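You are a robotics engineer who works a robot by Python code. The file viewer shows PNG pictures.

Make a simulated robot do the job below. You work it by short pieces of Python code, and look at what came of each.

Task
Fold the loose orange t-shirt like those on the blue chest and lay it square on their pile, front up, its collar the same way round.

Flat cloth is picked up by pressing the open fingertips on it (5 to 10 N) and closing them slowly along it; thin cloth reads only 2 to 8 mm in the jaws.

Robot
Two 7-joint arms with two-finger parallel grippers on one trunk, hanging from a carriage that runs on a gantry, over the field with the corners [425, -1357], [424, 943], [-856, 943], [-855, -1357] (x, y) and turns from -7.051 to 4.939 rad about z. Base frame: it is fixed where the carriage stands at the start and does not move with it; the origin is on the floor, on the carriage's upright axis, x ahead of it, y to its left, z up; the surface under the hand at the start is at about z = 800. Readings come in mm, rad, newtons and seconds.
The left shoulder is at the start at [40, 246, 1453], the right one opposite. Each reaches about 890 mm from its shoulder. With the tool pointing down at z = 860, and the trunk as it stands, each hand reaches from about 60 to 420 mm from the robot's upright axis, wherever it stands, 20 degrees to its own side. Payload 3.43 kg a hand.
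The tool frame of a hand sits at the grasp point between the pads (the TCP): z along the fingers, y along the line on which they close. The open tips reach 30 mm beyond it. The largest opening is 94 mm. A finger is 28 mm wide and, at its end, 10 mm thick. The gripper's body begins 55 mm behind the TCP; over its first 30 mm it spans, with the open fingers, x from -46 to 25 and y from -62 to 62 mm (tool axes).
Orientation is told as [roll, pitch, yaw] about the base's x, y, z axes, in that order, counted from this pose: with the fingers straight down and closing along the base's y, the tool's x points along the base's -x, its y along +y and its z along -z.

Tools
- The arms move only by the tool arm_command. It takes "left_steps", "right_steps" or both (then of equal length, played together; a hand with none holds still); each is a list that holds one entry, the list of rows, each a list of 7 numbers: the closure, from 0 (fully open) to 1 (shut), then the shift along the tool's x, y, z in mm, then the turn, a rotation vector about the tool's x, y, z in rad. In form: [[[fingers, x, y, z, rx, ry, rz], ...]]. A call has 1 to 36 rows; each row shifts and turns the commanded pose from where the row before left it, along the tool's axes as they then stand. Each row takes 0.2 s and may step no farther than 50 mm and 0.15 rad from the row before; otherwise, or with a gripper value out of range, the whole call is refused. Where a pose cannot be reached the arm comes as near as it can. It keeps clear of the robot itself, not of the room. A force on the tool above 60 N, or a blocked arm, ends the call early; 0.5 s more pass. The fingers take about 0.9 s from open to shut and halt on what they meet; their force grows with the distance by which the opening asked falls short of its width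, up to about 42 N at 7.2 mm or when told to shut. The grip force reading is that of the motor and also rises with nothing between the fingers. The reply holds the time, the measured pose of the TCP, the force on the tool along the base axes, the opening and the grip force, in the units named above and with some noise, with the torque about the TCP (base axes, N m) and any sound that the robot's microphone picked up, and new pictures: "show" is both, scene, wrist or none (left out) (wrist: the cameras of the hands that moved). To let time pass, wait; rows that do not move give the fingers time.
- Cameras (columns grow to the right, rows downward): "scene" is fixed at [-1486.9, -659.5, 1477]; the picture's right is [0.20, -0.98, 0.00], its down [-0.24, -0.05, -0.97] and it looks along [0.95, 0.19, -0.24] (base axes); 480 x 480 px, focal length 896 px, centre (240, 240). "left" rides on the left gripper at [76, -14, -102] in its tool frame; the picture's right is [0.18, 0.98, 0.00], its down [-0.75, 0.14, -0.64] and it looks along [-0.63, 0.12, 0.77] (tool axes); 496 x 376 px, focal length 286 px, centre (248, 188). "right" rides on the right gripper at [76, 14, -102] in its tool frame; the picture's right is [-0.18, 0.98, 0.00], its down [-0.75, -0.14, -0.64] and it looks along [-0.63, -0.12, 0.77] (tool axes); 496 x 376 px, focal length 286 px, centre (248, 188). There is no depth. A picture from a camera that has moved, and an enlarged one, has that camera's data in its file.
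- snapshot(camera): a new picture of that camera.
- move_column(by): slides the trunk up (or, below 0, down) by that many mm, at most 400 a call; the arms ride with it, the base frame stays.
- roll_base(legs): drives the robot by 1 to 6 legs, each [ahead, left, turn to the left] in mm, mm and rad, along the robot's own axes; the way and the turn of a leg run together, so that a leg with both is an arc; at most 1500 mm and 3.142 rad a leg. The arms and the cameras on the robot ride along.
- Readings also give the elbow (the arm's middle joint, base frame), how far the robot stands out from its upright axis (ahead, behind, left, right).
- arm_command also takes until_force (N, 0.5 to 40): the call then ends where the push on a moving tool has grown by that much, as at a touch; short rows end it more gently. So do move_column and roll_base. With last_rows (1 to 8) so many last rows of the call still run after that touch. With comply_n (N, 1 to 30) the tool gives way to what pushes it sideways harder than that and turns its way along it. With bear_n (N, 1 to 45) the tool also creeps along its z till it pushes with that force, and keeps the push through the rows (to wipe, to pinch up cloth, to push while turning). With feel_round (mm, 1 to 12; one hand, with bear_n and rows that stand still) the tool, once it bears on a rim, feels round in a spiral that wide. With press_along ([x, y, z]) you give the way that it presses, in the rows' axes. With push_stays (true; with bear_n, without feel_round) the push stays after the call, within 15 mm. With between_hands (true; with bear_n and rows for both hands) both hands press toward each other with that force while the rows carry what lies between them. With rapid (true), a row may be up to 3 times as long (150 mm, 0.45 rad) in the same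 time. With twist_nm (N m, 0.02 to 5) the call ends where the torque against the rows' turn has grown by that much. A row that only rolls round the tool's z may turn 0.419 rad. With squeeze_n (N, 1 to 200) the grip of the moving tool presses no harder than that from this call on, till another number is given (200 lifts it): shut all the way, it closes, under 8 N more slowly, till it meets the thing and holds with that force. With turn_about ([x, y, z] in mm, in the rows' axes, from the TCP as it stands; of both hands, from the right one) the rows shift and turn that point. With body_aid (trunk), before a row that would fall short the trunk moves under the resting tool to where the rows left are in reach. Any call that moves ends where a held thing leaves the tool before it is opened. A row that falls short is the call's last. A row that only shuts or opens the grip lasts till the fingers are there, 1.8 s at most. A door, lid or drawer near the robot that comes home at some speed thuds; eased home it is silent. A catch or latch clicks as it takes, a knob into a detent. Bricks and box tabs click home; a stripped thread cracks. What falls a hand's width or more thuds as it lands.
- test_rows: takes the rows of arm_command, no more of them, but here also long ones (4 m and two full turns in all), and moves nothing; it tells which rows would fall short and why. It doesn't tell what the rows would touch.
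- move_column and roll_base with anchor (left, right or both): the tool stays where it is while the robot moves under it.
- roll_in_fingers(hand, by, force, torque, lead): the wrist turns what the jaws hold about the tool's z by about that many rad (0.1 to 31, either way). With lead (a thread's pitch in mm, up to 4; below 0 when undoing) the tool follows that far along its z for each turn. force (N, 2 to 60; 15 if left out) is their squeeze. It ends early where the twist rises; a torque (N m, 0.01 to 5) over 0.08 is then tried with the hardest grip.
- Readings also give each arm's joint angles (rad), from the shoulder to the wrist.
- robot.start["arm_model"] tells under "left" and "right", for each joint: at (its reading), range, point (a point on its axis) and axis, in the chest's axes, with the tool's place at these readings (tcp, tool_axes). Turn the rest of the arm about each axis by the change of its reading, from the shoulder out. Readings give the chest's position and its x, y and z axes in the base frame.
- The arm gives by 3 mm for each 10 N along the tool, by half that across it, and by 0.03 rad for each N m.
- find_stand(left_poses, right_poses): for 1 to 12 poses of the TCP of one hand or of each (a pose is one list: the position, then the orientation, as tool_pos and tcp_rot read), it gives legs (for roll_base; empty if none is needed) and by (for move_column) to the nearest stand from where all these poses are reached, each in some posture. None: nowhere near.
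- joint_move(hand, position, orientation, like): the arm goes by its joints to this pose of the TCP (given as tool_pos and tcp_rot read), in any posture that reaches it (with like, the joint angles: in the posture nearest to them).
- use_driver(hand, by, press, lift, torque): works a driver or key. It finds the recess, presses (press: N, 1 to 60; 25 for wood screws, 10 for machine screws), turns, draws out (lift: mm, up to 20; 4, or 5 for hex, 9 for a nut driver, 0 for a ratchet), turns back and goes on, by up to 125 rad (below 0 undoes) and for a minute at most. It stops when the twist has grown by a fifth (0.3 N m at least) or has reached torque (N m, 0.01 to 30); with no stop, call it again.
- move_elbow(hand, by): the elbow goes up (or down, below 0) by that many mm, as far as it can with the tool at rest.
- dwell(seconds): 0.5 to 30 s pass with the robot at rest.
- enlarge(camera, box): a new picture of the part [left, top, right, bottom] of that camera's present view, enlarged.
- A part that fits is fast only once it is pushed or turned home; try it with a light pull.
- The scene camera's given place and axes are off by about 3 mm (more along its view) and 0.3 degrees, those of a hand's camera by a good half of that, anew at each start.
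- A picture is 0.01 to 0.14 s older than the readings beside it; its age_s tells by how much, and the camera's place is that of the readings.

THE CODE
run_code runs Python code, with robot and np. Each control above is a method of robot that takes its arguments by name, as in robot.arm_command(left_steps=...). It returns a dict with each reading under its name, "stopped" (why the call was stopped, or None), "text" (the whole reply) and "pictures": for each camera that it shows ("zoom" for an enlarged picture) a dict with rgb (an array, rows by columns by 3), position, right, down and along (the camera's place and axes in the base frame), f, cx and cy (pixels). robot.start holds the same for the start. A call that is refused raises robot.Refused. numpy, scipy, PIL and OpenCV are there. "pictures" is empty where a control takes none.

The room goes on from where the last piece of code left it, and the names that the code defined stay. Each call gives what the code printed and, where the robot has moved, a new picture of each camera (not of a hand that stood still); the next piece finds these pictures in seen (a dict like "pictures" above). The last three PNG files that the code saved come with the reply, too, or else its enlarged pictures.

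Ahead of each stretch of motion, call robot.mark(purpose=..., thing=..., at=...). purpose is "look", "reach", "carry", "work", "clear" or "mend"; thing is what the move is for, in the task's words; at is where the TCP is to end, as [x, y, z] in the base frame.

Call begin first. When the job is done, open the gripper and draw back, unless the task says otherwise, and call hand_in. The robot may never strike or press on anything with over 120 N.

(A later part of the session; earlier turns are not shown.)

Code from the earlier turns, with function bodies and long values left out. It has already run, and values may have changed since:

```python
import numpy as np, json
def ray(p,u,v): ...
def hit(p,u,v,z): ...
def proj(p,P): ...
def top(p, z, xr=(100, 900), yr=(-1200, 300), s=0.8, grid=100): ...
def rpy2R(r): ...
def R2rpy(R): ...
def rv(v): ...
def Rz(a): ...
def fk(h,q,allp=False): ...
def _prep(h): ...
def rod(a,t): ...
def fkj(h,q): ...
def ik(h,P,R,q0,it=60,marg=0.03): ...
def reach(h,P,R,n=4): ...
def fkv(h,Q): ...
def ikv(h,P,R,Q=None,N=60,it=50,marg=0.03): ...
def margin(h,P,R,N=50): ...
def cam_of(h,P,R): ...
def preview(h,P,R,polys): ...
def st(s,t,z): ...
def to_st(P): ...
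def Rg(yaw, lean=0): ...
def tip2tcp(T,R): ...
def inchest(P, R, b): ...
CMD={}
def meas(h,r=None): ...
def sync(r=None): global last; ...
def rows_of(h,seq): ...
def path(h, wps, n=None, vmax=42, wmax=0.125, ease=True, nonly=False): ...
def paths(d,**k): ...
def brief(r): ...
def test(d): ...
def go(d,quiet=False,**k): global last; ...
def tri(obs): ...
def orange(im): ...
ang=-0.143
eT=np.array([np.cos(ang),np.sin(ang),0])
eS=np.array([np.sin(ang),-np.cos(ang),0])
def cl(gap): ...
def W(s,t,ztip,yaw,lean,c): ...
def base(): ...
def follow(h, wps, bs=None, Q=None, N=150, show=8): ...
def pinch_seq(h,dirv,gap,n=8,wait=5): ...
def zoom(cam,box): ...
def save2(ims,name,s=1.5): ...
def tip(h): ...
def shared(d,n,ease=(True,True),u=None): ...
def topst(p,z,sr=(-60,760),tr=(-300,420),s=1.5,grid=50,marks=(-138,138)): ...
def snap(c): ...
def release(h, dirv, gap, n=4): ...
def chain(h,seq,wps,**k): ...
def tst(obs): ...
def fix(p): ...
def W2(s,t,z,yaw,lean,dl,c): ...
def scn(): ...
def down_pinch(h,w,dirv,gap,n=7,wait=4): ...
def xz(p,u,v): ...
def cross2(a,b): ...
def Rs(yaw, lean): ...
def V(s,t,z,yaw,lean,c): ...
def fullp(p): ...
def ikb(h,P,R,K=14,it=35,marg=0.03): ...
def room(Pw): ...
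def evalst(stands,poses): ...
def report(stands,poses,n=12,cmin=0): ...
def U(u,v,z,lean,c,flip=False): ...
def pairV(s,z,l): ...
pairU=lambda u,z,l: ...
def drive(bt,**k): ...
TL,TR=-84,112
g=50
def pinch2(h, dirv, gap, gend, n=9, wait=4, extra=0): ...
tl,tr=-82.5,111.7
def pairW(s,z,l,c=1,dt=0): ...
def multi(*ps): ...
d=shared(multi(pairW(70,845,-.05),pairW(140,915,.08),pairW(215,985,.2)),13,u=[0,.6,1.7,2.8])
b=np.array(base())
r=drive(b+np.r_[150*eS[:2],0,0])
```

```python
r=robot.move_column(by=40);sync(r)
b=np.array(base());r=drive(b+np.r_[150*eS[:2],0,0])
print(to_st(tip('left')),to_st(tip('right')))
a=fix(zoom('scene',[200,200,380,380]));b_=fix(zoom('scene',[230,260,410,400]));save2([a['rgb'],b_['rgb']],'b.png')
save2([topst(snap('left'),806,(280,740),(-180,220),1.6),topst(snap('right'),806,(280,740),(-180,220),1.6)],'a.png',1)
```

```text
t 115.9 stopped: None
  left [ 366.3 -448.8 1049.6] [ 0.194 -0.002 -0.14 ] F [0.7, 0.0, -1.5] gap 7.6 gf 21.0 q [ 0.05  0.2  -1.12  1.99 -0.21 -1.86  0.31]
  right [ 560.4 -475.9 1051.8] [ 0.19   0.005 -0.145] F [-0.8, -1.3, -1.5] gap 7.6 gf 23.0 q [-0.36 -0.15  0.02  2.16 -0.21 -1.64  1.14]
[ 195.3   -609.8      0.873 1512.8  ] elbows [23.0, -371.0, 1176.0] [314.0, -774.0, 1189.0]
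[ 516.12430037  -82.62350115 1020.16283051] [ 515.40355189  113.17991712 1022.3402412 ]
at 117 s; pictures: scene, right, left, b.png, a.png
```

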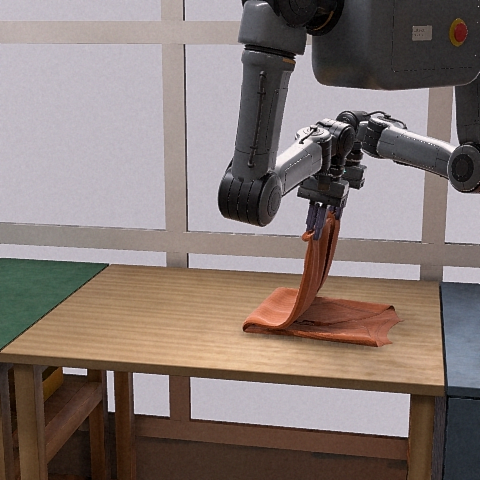

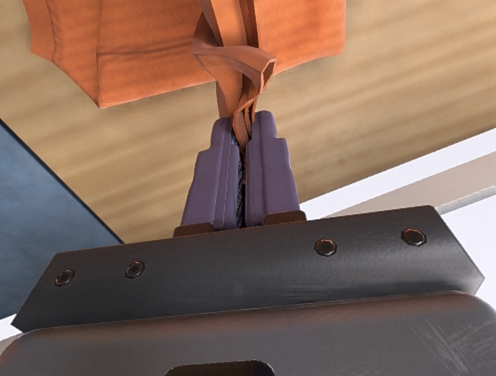

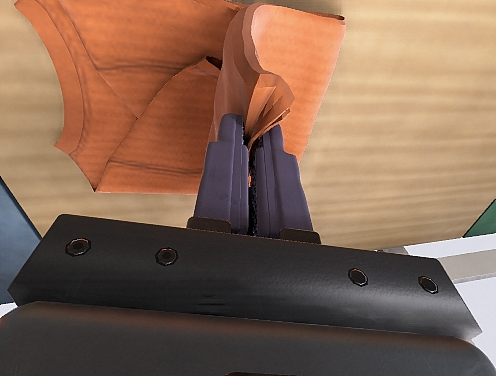

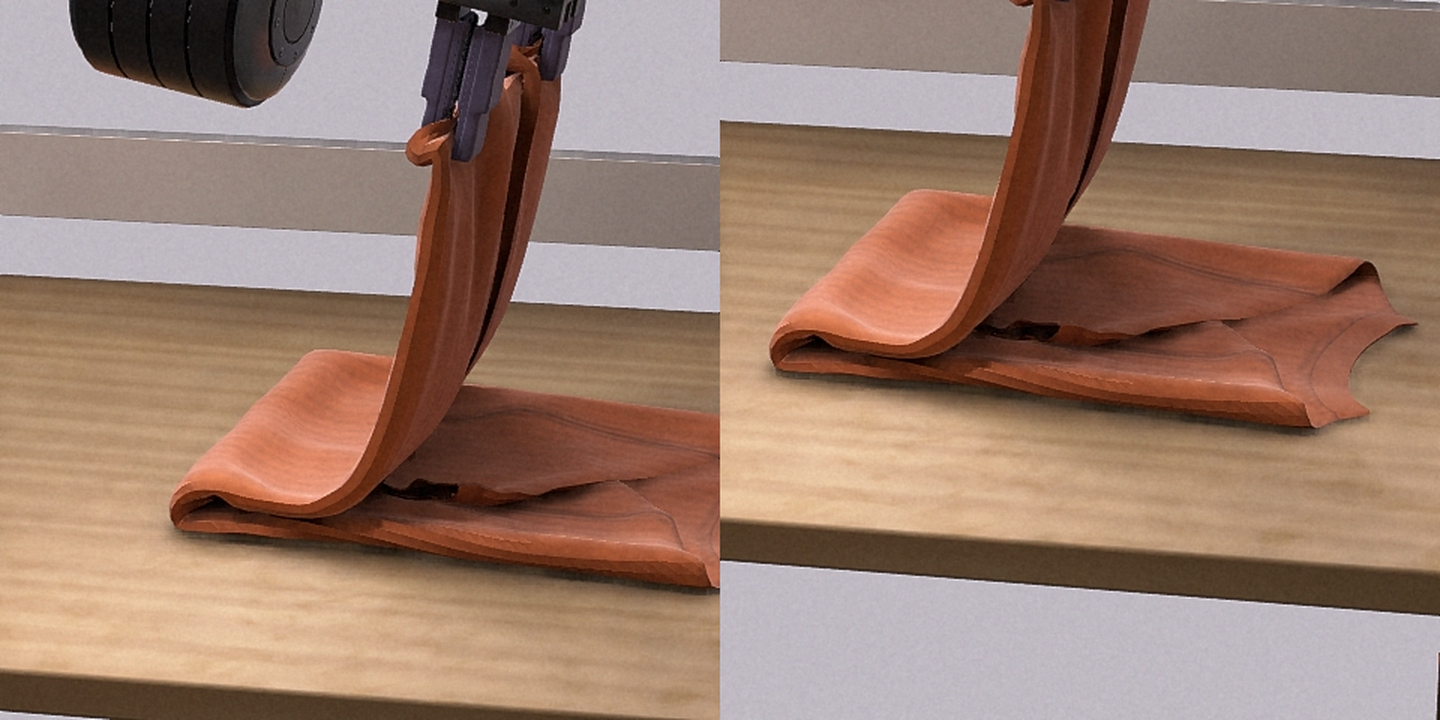

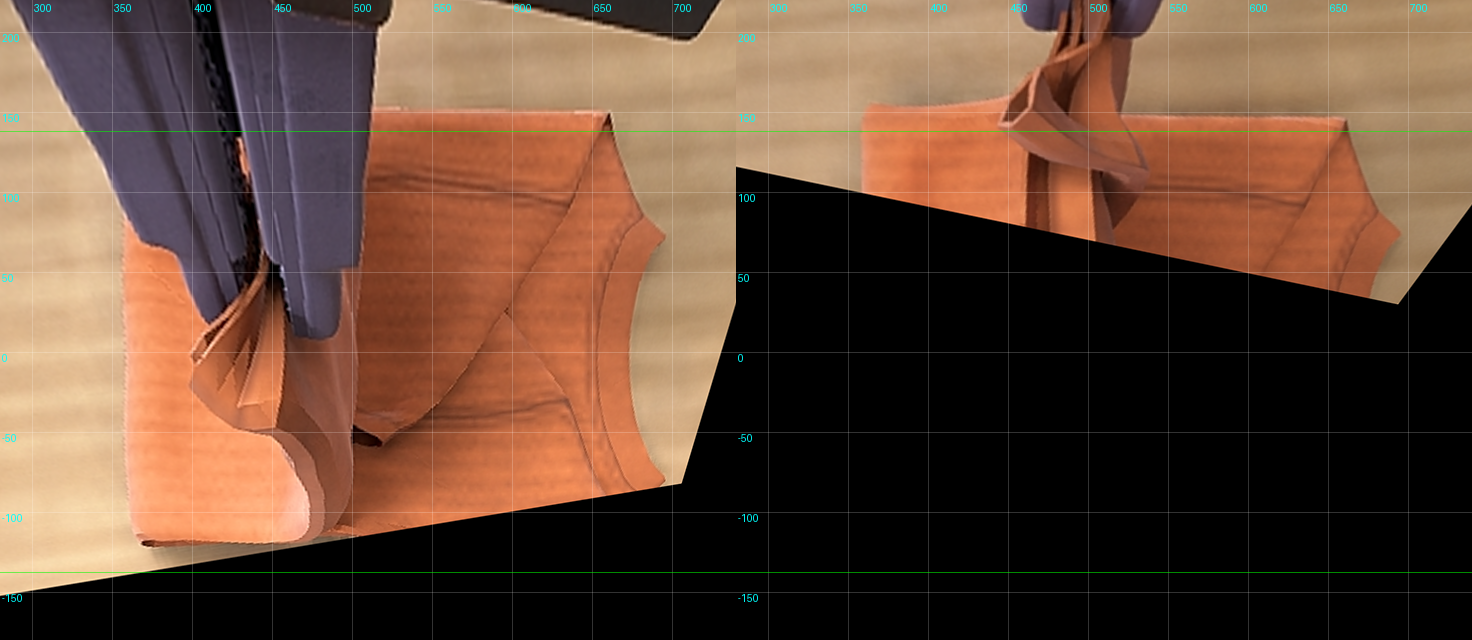

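```python
tl,tr=-83,112.5
back=multi(pairW(420,1065,.25),pairW(315,1072,.3))
down=multi(pairW(460,955,.5),pairW(610,836,.8))
test({h:back[h]+down[h] for h in back})
d=shared(back,10);test(d)
```

```text
left hand would fall short: row 1, 2, 3, 4 (row 1: the arm would meet the robot's body; short by 103.0 mm and 0.052 rad; no clear posture reaches the last pose from here; it does with the tool turned by [-0.262, 0.035, 0.0] rad about the base axes; with body_aid the robot looks for a place from which the rows are in reach)
left hand would fall short: row 1, 2, 3, 4, 5, 6, 7 (row 1: the arm would meet the robot's body; short by 7.0 mm and 0.0 rad; another posture of the arm reaches the last pose; with body_aid the robot looks for a place from which the rows are in reach)
at 117 s; pictures: scene
```

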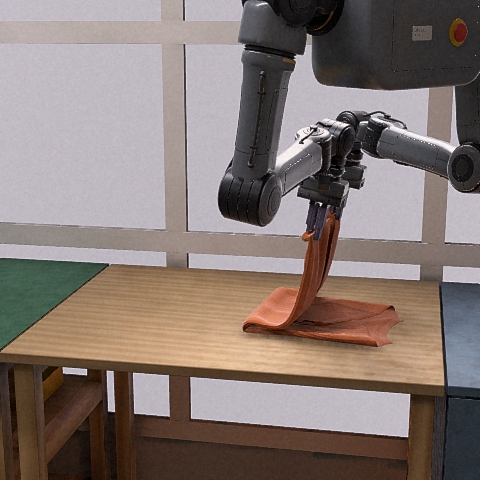

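```python
def T(nm,*ps,n=None):
    d=multi(*ps);d=shared(d,n or 12);print(nm,end=': ');return 'every row' in test(d)['text']
T('level back',pairW(420,1018,.2),pairW(300,1018,.2))
T('level back lean.4',pairW(420,1018,.3),pairW(300,1018,.4))
T('level back lean0',pairW(420,1018,.1),pairW(300,1018,0))
T('dip back',pairW(440,1000,.2),pairW(300,1030,.2))
T('dip back2',pairW(440,990,.2),pairW(300,1000,.2))
T('up back',pairW(420,1025,.2),pairW(300,1045,.2))
T('down .55',pairW(560,930,.4),pairW(612,830,.55))
T('down .7',pairW(560,930,.4),pairW(612,830,.7))
T('down .8',pairW(560,930,.4),pairW(612,830,.8))
```

```text
level back: left hand would fall short: row 4, 5, 6, 7, 8, 9, 10, 11, 12 (row 4: the arm would meet the robot's body; short by 10.0 mm and 0.0 rad; another posture of the arm reaches the last pose; with body_aid the robot looks for a place from which the rows are in reach)
level back lean.4: every row is in reach
level back lean0: left hand would fall short: row 3, 4, 5, 6, 7, 8, 9, 10, 11, 12 (row 3: the arm would meet the robot's body; short by 10.0 mm and 0.017 rad; another posture of the arm reaches the last pose; with body_aid the robot looks for a place from which the rows are in reach)
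dip back: left hand would fall short: row 10, 11, 12 (row 10: the arm would meet the robot's body; short by 8.0 mm and 0.0 rad; another posture of the arm reaches the last pose; with body_aid the robot looks for a place from which the rows are in reach)
dip back2: every row is in reach
up back: left hand would fall short: row 4, 5, 6, 7, 8, 9, 10, 11, 12 (row 4: the arm would meet the robot's body; short by 20.0 mm and 0.0 rad; another posture of the arm reaches the last pose; with body_aid the robot looks for a place from which the rows are in reach)
down .55: right hand would fall short: row 3, 4, 5, 6, 7, 8, 9, 10, 11, 12 (row 3: the arm would meet the robot's body; short by 20.0 mm and 0.035 rad; another posture of the arm reaches the last pose; with body_aid the robot looks for a place from which the rows are in reach)
down .7: left hand would fall short: row 11, 12 (row 11: the arm would meet the robot's body; short by 18.0 mm and 0.035 rad; the last pose is in reach with the trunk moved by -100.0 mm; with body_aid the robot looks for a place from which the rows are in reach)
right hand would fall short: row 3, 4, 5, 6, 7, 8, 9, 10, 11, 12 (row 3: the arm would meet the robot's body; short by 20.0 mm and 0.035 rad; another posture of the arm reaches the last pose; with body_aid the robot looks for a place from which the rows are in reach)
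down .8: left hand would fall short: row 10, 11, 12 (row 10: the arm would meet the robot's body; short by 15.0 mm and 0.052 rad; no clear posture reaches the last pose from here; it does with the tool turned by [-0.262, 0.035, 0.0] rad about the base axes; with body_aid the robot looks for a place from which the rows are in reach)
right hand would fall short: row 3, 4, 5, 6, 7, 8, 9, 10, 11, 12 (row 3: the arm would meet the robot's body; short by 20.0 mm and 0.035 rad; another posture of the arm reaches the last pose; with body_aid the robot looks for a place from which the rows are in reach)
at 117 s; pictures: scene
```

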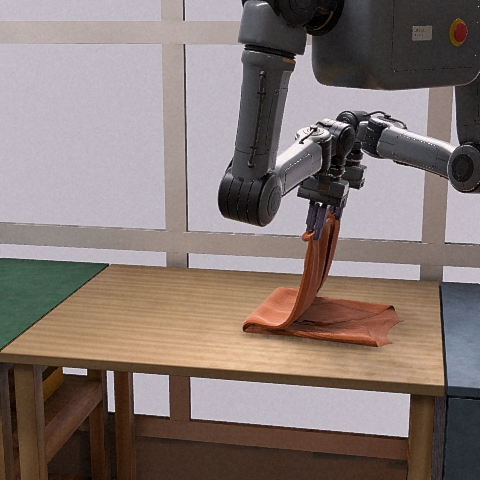

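```python
def fs(nm,*ps):
    d=multi(*ps);r=robot.find_stand(**{h+'_poses':[np.r_[w[0],R2rpy(w[1])].tolist() for w in d[h]] for h in d});print(nm,r['text'].replace('\n',' | '))
for l in (0,.3,.6): fs('peak %.1f'%l,pairW(350,1130,l))
fs('lay.8',pairW(612,830,.8));fs('lay.6',pairW(612,830,.6));fs('pinch',pairW(645,805,.2))
fs('all',pairW(350,1130,.4),pairW(612,830,.6),pairW(645,805,.2))
for l in (.3,.5,.7):
    for z in (1060,1095):
        T('lean %.1f z %d'%(l,z),pairW(440,1025,(l+.2)/2+.05),pairW(350,z,l))
def circle(h,w,b=None):
    Q,ok,ps=ikv(h,*inchest(w[0],w[1],b or base()),N=200);Q=Q[ok];E=ps[ok][:,3];o=np.argsort(E[:,2]);lastq=None
    for i in o:
        if lastq is None or all(np.abs(Q[i]-q).max()>0.35 for q in lastq): print('   ',Q[i].round(2),E[i].round());lastq=(lastq or [])+[Q[i]]
for h in ('left','right'):
    print(h,'now');circle(h,(CMD[h][0],CMD[h][1]));print(h,'peak');circle(h,pairW(350,1095,.4)[h])
```

```text
peak 0.0 legs: [[0.0, -75.0, 0.0]] | by: 0.0
peak 0.3 legs: [] | by: 0.0
peak 0.6 legs: [] | by: -100.0
lay.8 legs: [[0.0, -75.0, 0.0]] | by: -100.0
lay.6 legs: [] | by: -100.0
pinch legs: [] | by: -100.0
all legs: [] | by: -100.0
lean 0.3 z 1060: left hand would fall short: row 8, 9, 10, 11, 12 (row 8: the arm would meet the robot's body; short by 19.0 mm and 0.0 rad; another posture of the arm reaches the last pose; with body_aid the robot looks for a place from which the rows are in reach)
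lean 0.3 z 1095: left hand would fall short: row 7, 8, 9, 10, 11, 12 (row 7: the arm would meet the robot's body; short by 15.0 mm and 0.0 rad; another posture of the arm reaches the last pose; with body_aid the robot looks for a place from which the rows are in reach)
lean 0.5 z 1060: right hand would fall short: row 6, 7, 8, 10, 11 (row 6: the arm would meet the robot's body; short by 14.0 mm and 0.035 rad; another posture of the arm reaches the last pose; with body_aid the robot looks for a place from which the rows are in reach)
lean 0.5 z 1095: left hand would fall short: row 9, 10, 11, 12 (row 9: the arm would meet the robot's body; short by 18.0 mm and 0.017 rad; another posture of the arm reaches the last pose; with body_aid the robot looks for a place from which the rows are in reach)
right hand would fall short: row 6, 7 (row 6: the arm would meet the robot's body; short by 14.0 mm and 0.035 rad; another posture of the arm reaches the last pose; with body_aid the robot looks for a place from which the rows are in reach)
lean 0.7 z 1060: right hand would fall short: row 4, 5, 6, 7, 8, 9, 10, 11, 12 (row 4: the arm would meet the robot's body; short by 7.0 mm and 0.035 rad; another posture of the arm reaches the last pose; with body_aid the robot looks for a place from which the rows are in reach)
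lean 0.7 z 1095: right hand would fall short: row 4, 5, 6, 7, 8, 9, 10 (row 4: the arm would meet the robot's body; short by 7.0 mm and 0.035 rad; another posture of the arm reaches the last pose; with body_aid the robot looks for a place from which the rows are in reach)
left now
    [-0.05  0.11 -0.95  1.97 -0.59 -1.88  0.51] [  40.  259. -340.]
    [-0.15 -0.01 -0.78  1.94 -0.97 -1.94  0.69] [  11.  222. -338.]
    [ 0.09  0.22 -1.18  1.99 -0.08 -1.86  0.25] [  83.  291. -335.]
    [ 0.22  0.25 -1.36  1.98  0.29 -1.86  0.06] [ 119.  300. -327.]
    [ 0.35  0.25 -1.55  1.97  0.65 -1.89 -0.12] [ 157.  298. -315.]
    [ 0.5   0.21 -1.73  1.93  1.01 -1.94 -0.29] [ 198.  286. -299.]
    [ 1.27 -0.17 -2.05  1.87 -1.44 -0.5   2.68] [ 350.  162. -111.]
    [ 1.57 -0.37 -2.28  1.92 -1.08 -0.3   2.82] [347. 101. -21.]
left peak
    [ 0.07  0.1  -0.65  2.05 -0.67 -1.98  0.25] [  88.  262. -336.]
    [ 0.17  0.24 -0.83  2.07 -0.3  -1.95  0.09] [ 117.  303. -327.]
    [ 0.29  0.33 -1.02  2.07  0.05 -1.94 -0.06] [ 149.  331. -311.]
    [ 0.47  0.4  -1.27  2.06  0.48 -1.96 -0.25] [ 196.  349. -285.]
    [ 1.58  0.04 -2.07  1.97 -1.44 -0.42  2.53] [380. 234. -12.]
    [ 1.91 -0.22 -2.39  2.02 -0.98 -0.22  2.68] [354. 150.  88.]
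right now
    [-0.25  0.18 -0.39  2.13  0.92 -1.69  0.54] [ -15. -294. -332.]
    [-0.33  0.04 -0.22  2.15  0.46 -1.65  0.78] [ -42. -254. -330.]
    [-0.14  0.3  -0.56  2.09  1.31 -1.75  0.36] [  21. -332. -329.]
    [-0.36 -0.07 -0.07  2.16  0.06 -1.64  1.  ] [ -51. -220. -327.]
    [-0.35 -0.2   0.09  2.16 -0.38 -1.65  1.24] [ -46. -182. -323.]
    [-0.29 -0.35  0.28  2.13 -0.88 -1.68  1.5 ] [ -21. -138. -317.]
    [ 0.42  0.81 -0.89  2.08 -1.43 -0.81 -2.83] [ 161. -476. -220.]
    [ 0.75  0.91 -1.32  2.1  -1.22 -0.7  -2.74] [ 204. -495. -164.]
    [ 1.08  0.91 -1.73  2.12 -1.04 -0.63 -2.66] [ 243. -495. -113.]
    [ 1.39  0.83 -2.12  2.13 -0.85 -0.56 -2.57] [ 282. -478.  -60.]
    [ 1.65  0.64 -2.48  2.15 -0.61 -0.49 -2.44] [ 324. -434.   -1.]
right peak
    [ 0.02 -0.09 -0.29  1.96  0.42 -1.63  0.89] [  78. -206. -336.]
    [ 0.09 -0.03 -0.42  1.93  0.86 -1.66  0.6 ] [ 100. -225. -334.]
    [-0.   -0.16 -0.18  1.97  0.02 -1.63  1.14] [  69. -188. -334.]
    [-0.   -0.22 -0.06  1.97 -0.36 -1.63  1.39] [  71. -170. -330.]
    [ 0.18  0.04 -0.54  1.88  1.24 -1.7   0.36] [ 127. -243. -329.]
    [ 0.03 -0.29  0.06  1.94 -0.72 -1.65  1.62] [  80. -152. -324.]
    [ 0.08 -0.37  0.19  1.9  -1.09 -1.68  1.86] [  97. -130. -315.]
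    [ 0.68  0.56 -0.86  1.85 -1.44 -0.82 -2.89] [ 245. -405. -221.]
    [ 0.95  0.67 -1.24  1.88 -1.23 -0.66 -2.77] [ 277. -433. -157.]
    [ 1.44  0.65 -1.88  1.93 -0.9  -0.47 -2.57] [ 323. -429.  -47.]
    [ 1.72  0.52 -2.26  1.95 -0.66 -0.37 -2.41] [ 346. -394.   25.]
at 117 s; pictures: scene
```

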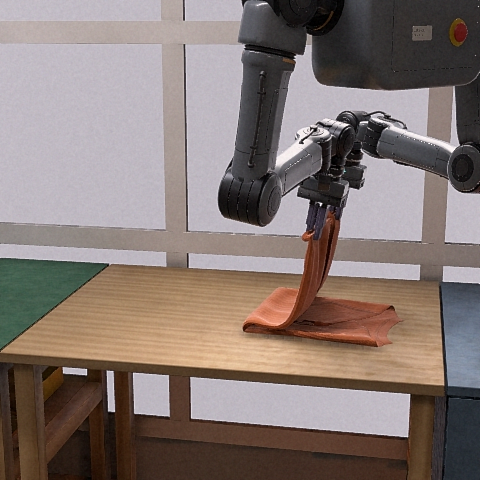

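```python
def pairT(s,z,l,kl,kr=0,c=1):
    o={}
    for h,t,k in (('left',tl,kl),('right',tr,kr)):
        R=rv(eS*k)@Rs(ang,l);o[h]=(tip2tcp(st(s,t,z),R),R,c)
    return o
print(pairT(0,0,0,.3)['left'][1][:,2]@eT)
for k in (.15,.25,.35):
  for l in (.2,.35):
    T('k %.2f l %.2f'%(k,l),pairT(440,1050,.22,k*.7),pairT(355,1095,l,k),pairT(310,1040,l,k*.5),pairT(380,895,.3,0),n=24)
```

```text
0.2955202066613395
k 0.15 l 0.20: left hand would fall short: row 8, 9, 10, 11, 12, 13 (row 8: the arm would meet the robot's body; short by 20.0 mm and 0.017 rad; another posture of the arm reaches the last pose; with body_aid the robot looks for a place from which the rows are in reach)
k 0.15 l 0.35: left hand would fall short: row 8, 9, 10, 11 (row 8: the arm would meet the robot's body; short by 18.0 mm and 0.017 rad; another posture of the arm reaches the last pose; with body_aid the robot looks for a place from which the rows are in reach)
k 0.25 l 0.20: every row is in reach
k 0.25 l 0.35: every row is in reach
k 0.35 l 0.20: every row is in reach
k 0.35 l 0.35: every row is in reach
at 117 s; pictures: scene
```

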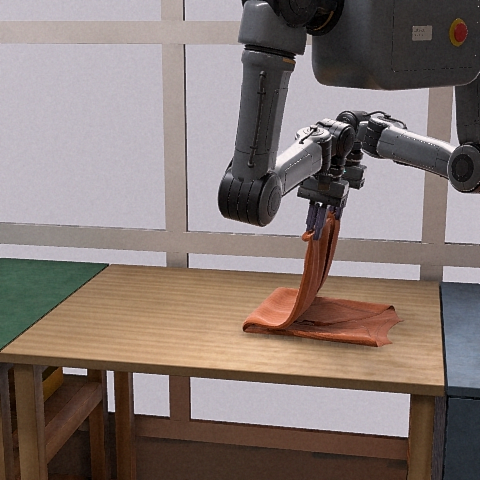

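```python
ps=[pairT(440,1060,.22,.2),pairT(365,1115,.25,.33),pairT(315,1100,.25,.3)]
robot.mark(purpose='mend',thing='half fold of the orange t-shirt, rolled past the middle',at=ps[-1]['right'][0].round().tolist())
d=shared(multi(*ps),13,u=[0,1,2,2.7])
if 'every row' in test(d)['text']:
    r=go(d);print(r['left_elbow'],r['right_elbow'])
    a=fix(zoom('scene',[170,160,410,400]));save2([a['rgb']],'b.png',2)
```

```text
every row is in reach
left dev 0.8 mm 0.005 rad
right dev 0.4 mm 0.006 rad
t 119.7 stopped: None
  left [ 386.1 -250.8 1127.6] [ 0.246 -0.298 -0.145] F [1.0, -1.2, -2.6] gap 7.6 gf 20.1 q [-0.11  0.09 -0.43  2.16 -0.14 -1.65 -0.39]
  right [ 587.7 -279.5 1129.2] [ 0.244  0.002 -0.143] F [-1.4, 0.2, -0.3] gap 7.6 gf 22.8 q [ 0.2  -0.15 -0.21  1.78 -0.12 -1.77  1.36]
[13.0, -416.0, 1173.0] [426.0, -628.0, 1191.0]
at 120 s; pictures: scene, right, left, b.png
```

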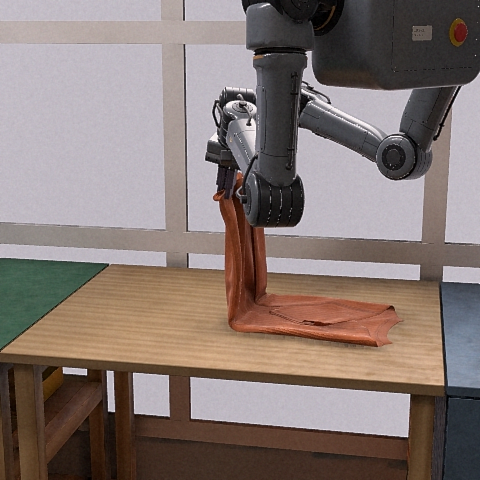

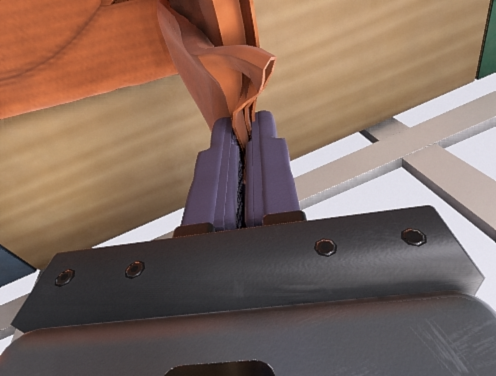

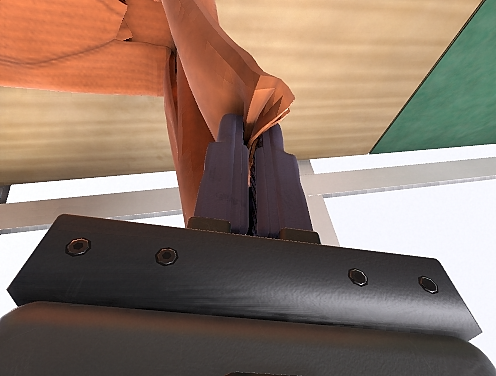

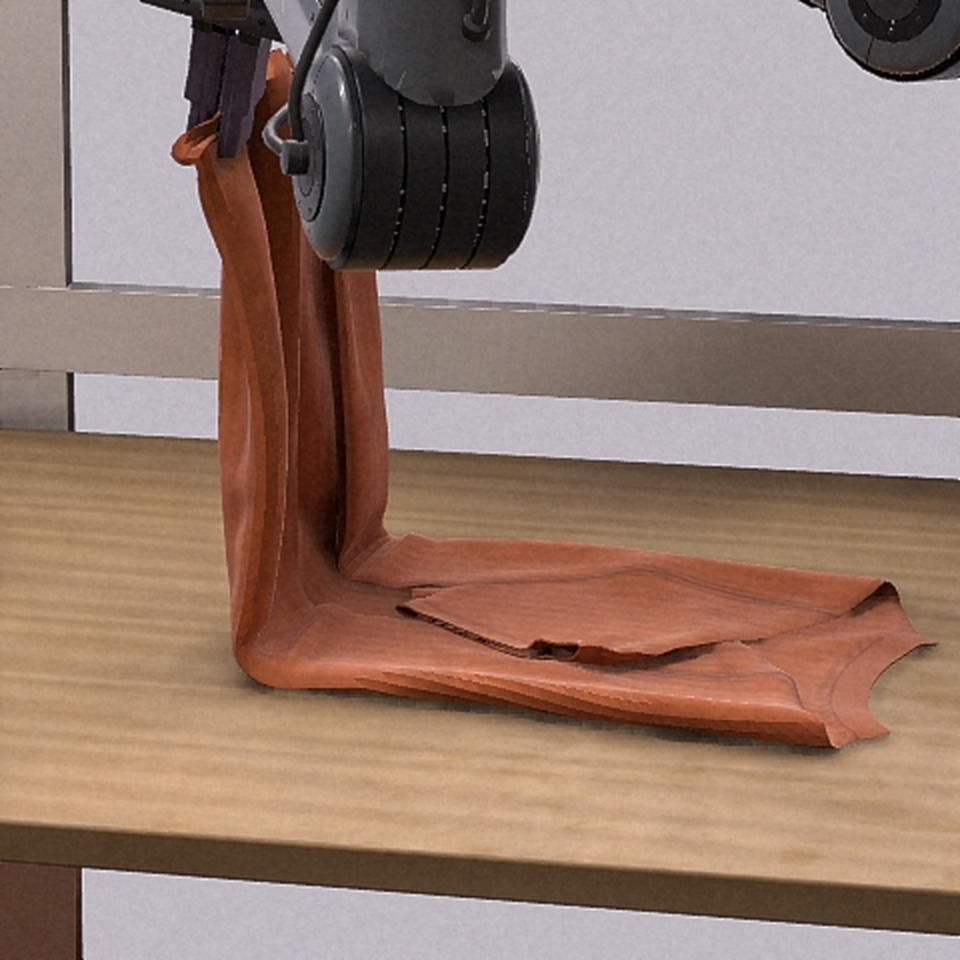

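```python
robot.mark(purpose='work',thing='fold the orange t-shirt in half, hem to collar',at=V(612,tr,832,ang,.7,1)[0].round().tolist())
b=np.array(base());r=drive(b+np.array([45,-135,0,0]),anchor='both')
print(to_st(tip('left')),to_st(tip('right')))
for l in (.55,.7,.8):
    T('lay %.2f'%l,pairT(400,1000,.35,.1),pairT(510,905,.5,0),pairT(612,834,l,0),n=16)
```

```text
t 121.8 stopped: None
  left [ 386.6 -250.3 1127.5] [ 0.251 -0.295 -0.141] F [0.9, 0.1, -3.6] gap 7.6 gf 19.9 q [-0.11 -0.02 -0.22  2.13 -0.16 -1.64 -0.61]
  right [ 587.9 -279.3 1128.9] [ 0.244  0.004 -0.145] F [-0.3, -1.7, -0.6] gap 7.6 gf 22.7 q [ 0.31 -0.18 -0.3   1.61 -0.09 -1.72  1.43]
[ 213.2   -664.2      0.871 1512.8  ] elbows [55.0, -489.0, 1173.0] [459.0, -648.0, 1206.0]
[ 315.07303792  -82.4271227  1099.69539098] [ 315.30940413  112.41515915 1099.78885101]
lay 0.55: every row is in reach
lay 0.70: every row is in reach
lay 0.80: every row is in reach
at 122 s; pictures: scene
```

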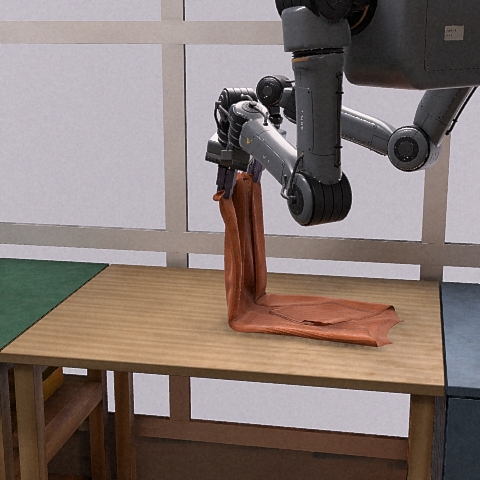

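```python
print(r['text'][:600])
d=shared(multi(pairT(400,1000,.35,.1),pairT(505,905,.55,0),pairT(598,836,.8,0)),18)
if 'every row' in test(d)['text']:
    r=go(d);print(r['left_elbow'],r['right_elbow'])
    print(to_st(tip('left')),to_st(tip('right')))
    a=fix(zoom('scene',[220,220,420,400]));save2([a['rgb']],'b.png',2)
    save2([topst(snap('left'),812,(280,740),(-180,220),1.6),topst(snap('right'),812,(280,740),(-180,220),1.6)],'a.png',1)
```

```text
t: 121.8
left_tool_pos: [386.6, -250.3, 1127.5]
left_tcp_rot: [0.251, -0.295, -0.141]
left_wrist_force: [0.9, 0.1, -3.6]
left_torque: [0.04, -0.15, -0.02]
left_finger_gap: 7.6
left_grasp_force: 19.9
left_joint angles: [-0.113, -0.017, -0.22, 2.133, -0.157, -1.642, -0.611]
left_elbow: [55.0, -489.0, 1173.0]
right_tool_pos: [587.9, -279.3, 1128.9]
right_tcp_rot: [0.244, 0.004, -0.145]
right_wrist_force: [-0.3, -1.7, -0.6]
right_torque: [0.29, -0.23, -0.06]
right_finger_gap: 7.6
right_grasp_force: 22.7
right_joint angles: [0.312, -0.176, -0.298, 1.607, -0.086, -1.719, 1.429]
right_elbow: [459.0, 
every row is in reach
left dev 0.7 mm 0.002 rad
right dev 1.2 mm 0.002 rad
t 126.3 stopped: None
  left [ 352.7 -545.3  857. ] [ 0.801  0.002 -0.143] F [2.0, -1.0, -3.9] gap 6.8 gf 17.7 q [ 0.39 -0.12 -2.15  1.1   0.13 -1.7   0.91]
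  right [ 546.6 -573.5  856.4] [ 0.799  0.    -0.141] F [-0.3, 0.5, -0.4] gap 6.8 gf 19.0 q [-0.54 -0.01  0.18  1.53 -0.58 -0.26  1.25]
[173.0, -432.0, 1198.0] [334.0, -907.0, 1206.0]
[598. -83. 836.] [598.  112.5 836. ]
at 127 s; pictures: scene, right, left, b.png, a.png
```

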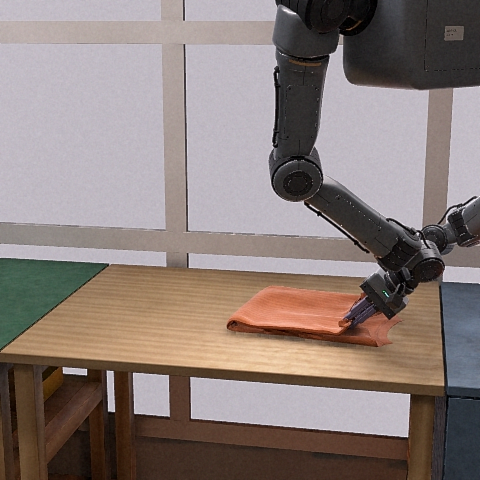

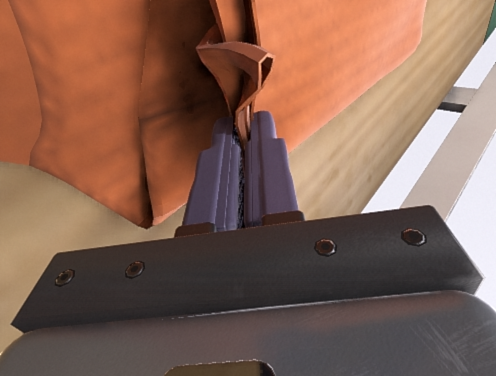

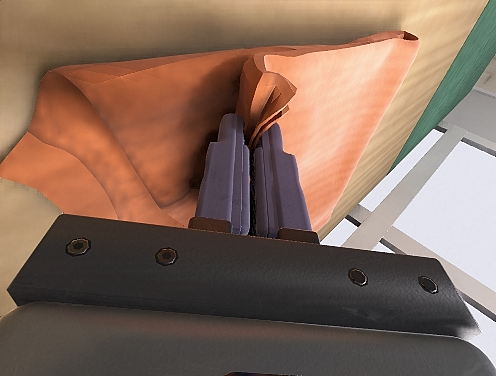

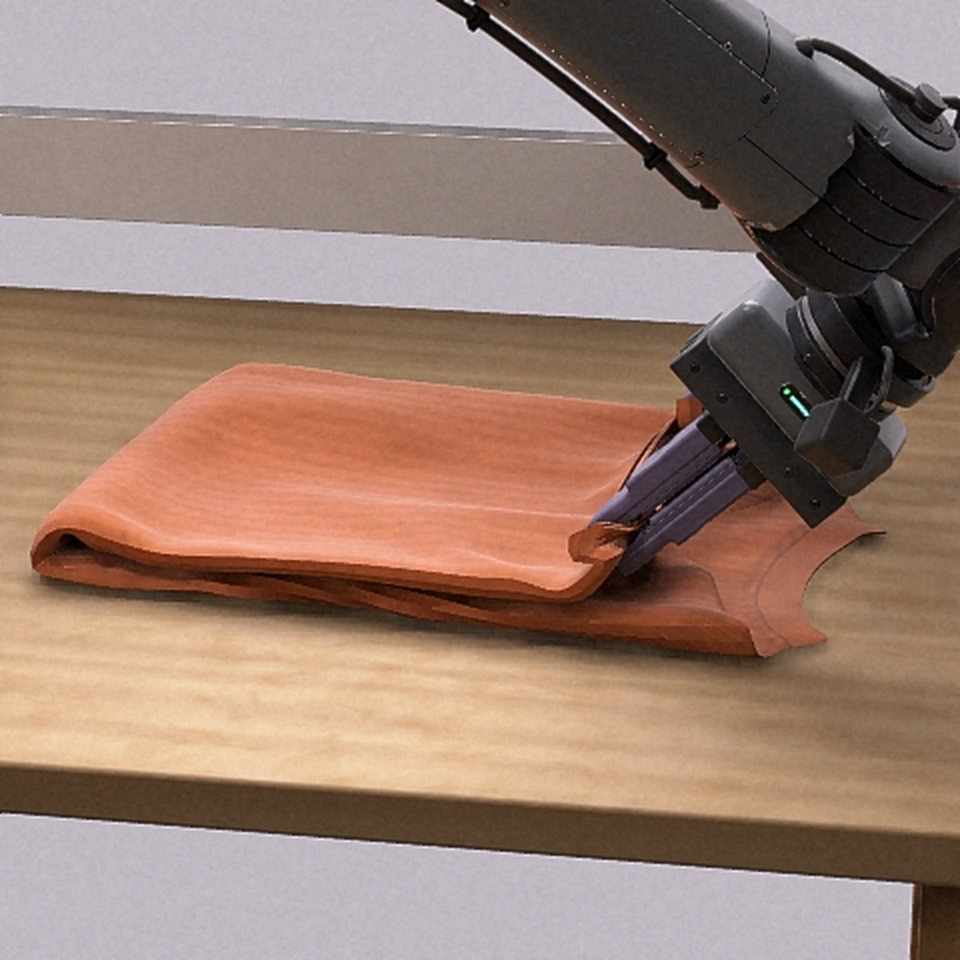

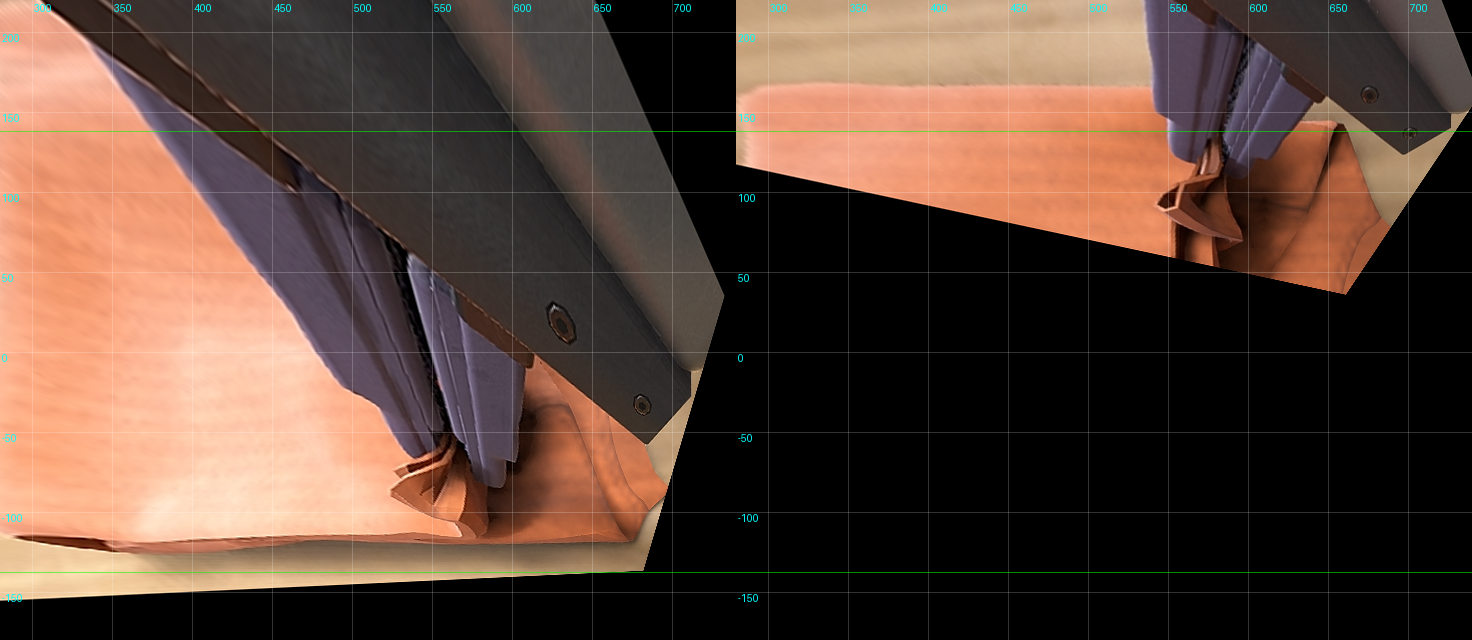

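```python
print(to_st(hit(a,31/2,562/2,812)),to_st(hit(a,762/2,656/2,804)))
d={}
for h in ('left','right'):
    seq=path(h,[pairT(609,830,.8,0)[h]],n=3,ease=False)
    sv=CMD[h];CMD[h]=seq[-1][:2];seq+=release(h,-eS,34);CMD[h]=sv
    d[h]=chain(h,seq,[pairT(640,848,.6,0,c=cl(36))[h],pairT(650,905,.25,0,c=cl(64))[h]],n=8)
robot.mark(purpose='clear',thing='hem of the orange t-shirt',at=d['right'][-1][0].round().tolist())
if 'every row' in test(d)['text']:
    r=go(d);print(r['left_elbow'],r['right_elbow'])
    a=fix(zoom('scene',[220,220,420,400]));save2([a['rgb']],'b.png',2)
    save2([topst(snap('left'),812,(440,740),(-180,220),2),topst(snap('right'),812,(440,740),(-180,220),2)],'a.png',1)
```

```text
[ 335.74900318 -125.99680844  812.        ] [ 673.49094605 -112.68485885  804.        ]
every row is in reach
left dev 1.9 mm 0.002 rad
right dev 1.0 mm 0.004 rad
t 135.8 stopped: None
  left [ 347.9 -581.5  934.4] [ 0.25   0.    -0.141] F [0.0, 1.3, -1.5] gap 63.8 gf 0.0 q [ 0.22  0.2  -1.62  1.68  0.02 -1.62  0.57]
  right [ 541.1 -611.   934.3] [ 0.253 -0.002 -0.141] F [-0.4, -1.6, -0.2] gap 63.8 gf 0.1 q [-0.62 -0.02  0.09  1.99 -0.44 -1.13  1.36]
[69.0, -397.0, 1182.0] [314.0, -920.0, 1219.0]
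at 136 s; pictures: scene, right, left, b.png, a.png
```

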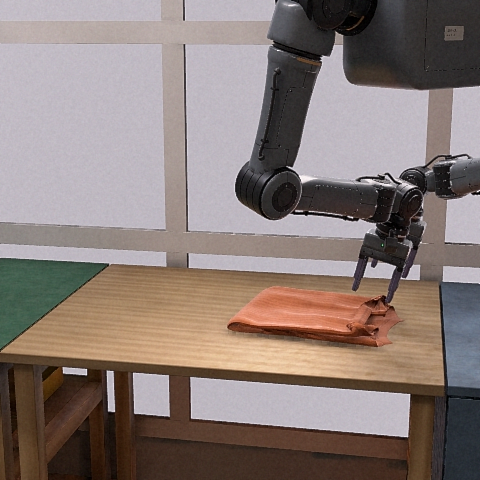

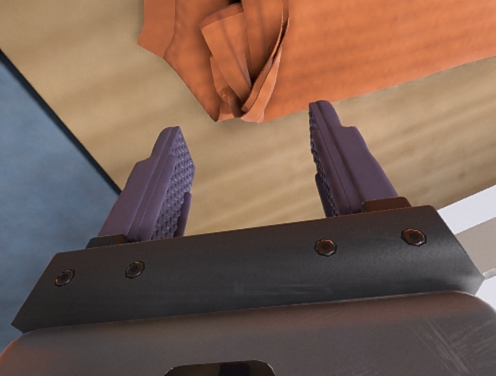

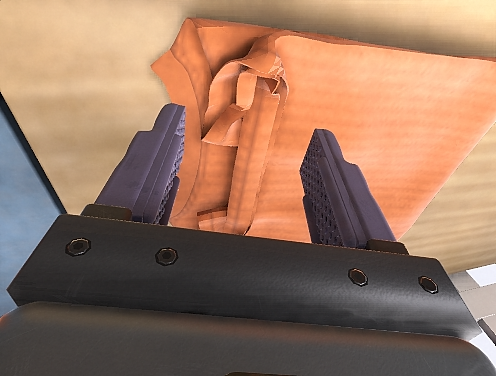

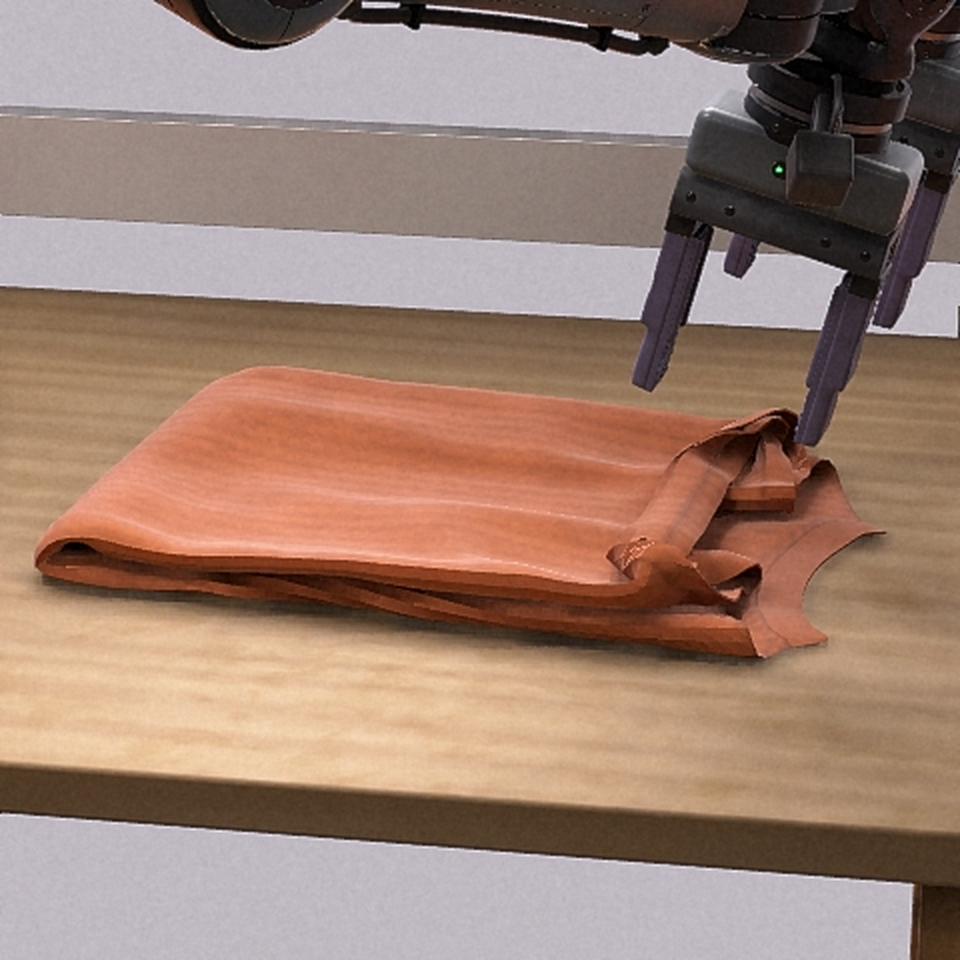

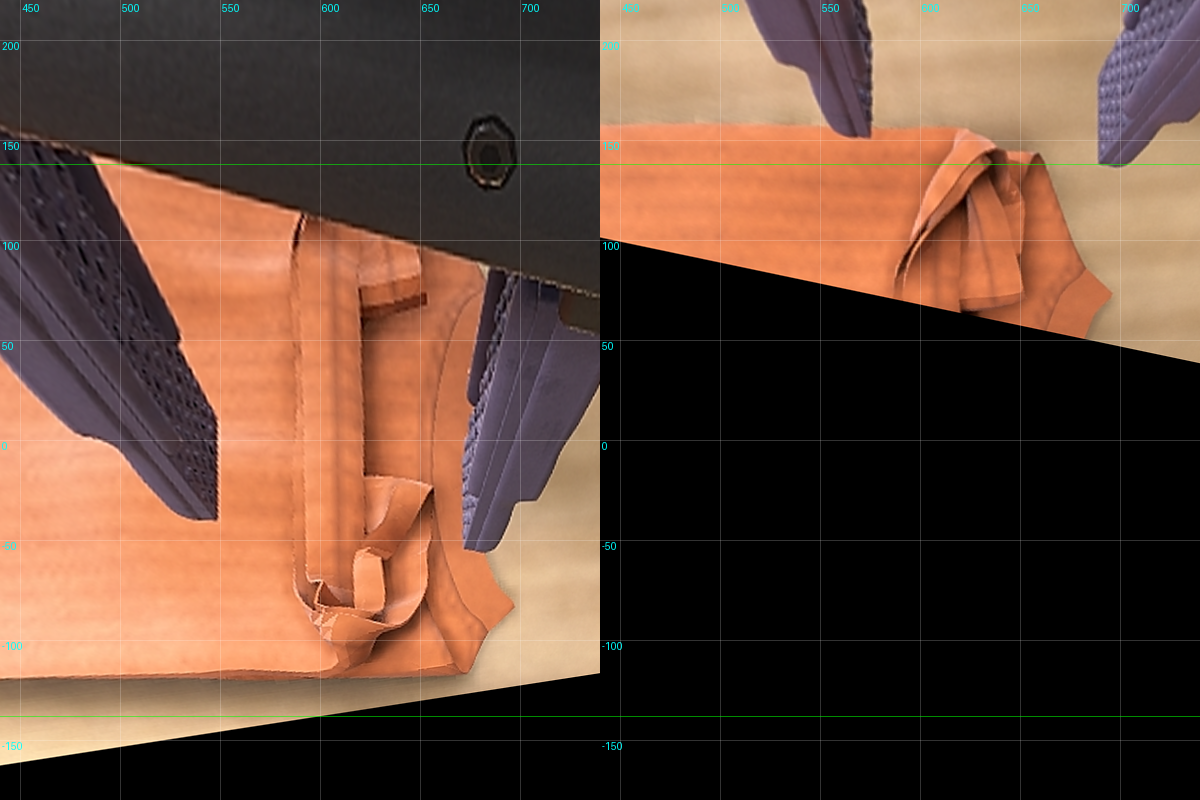

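```python
h1=zoom('left',[170,10,320,124]);h2=zoom('right',[170,0,340,130]);h3=fix(zoom('scene',[330,280,410,360]));h4=zoom('left',[170,120,330,240])
save2([h1['rgb'],h2['rgb']],'a.png');save2([h3['rgb']],'b.png',2.5);save2([h4['rgb']],'c.png',1.5)
```

```text
at 136 s; pictures: a.png, b.png, c.png
```

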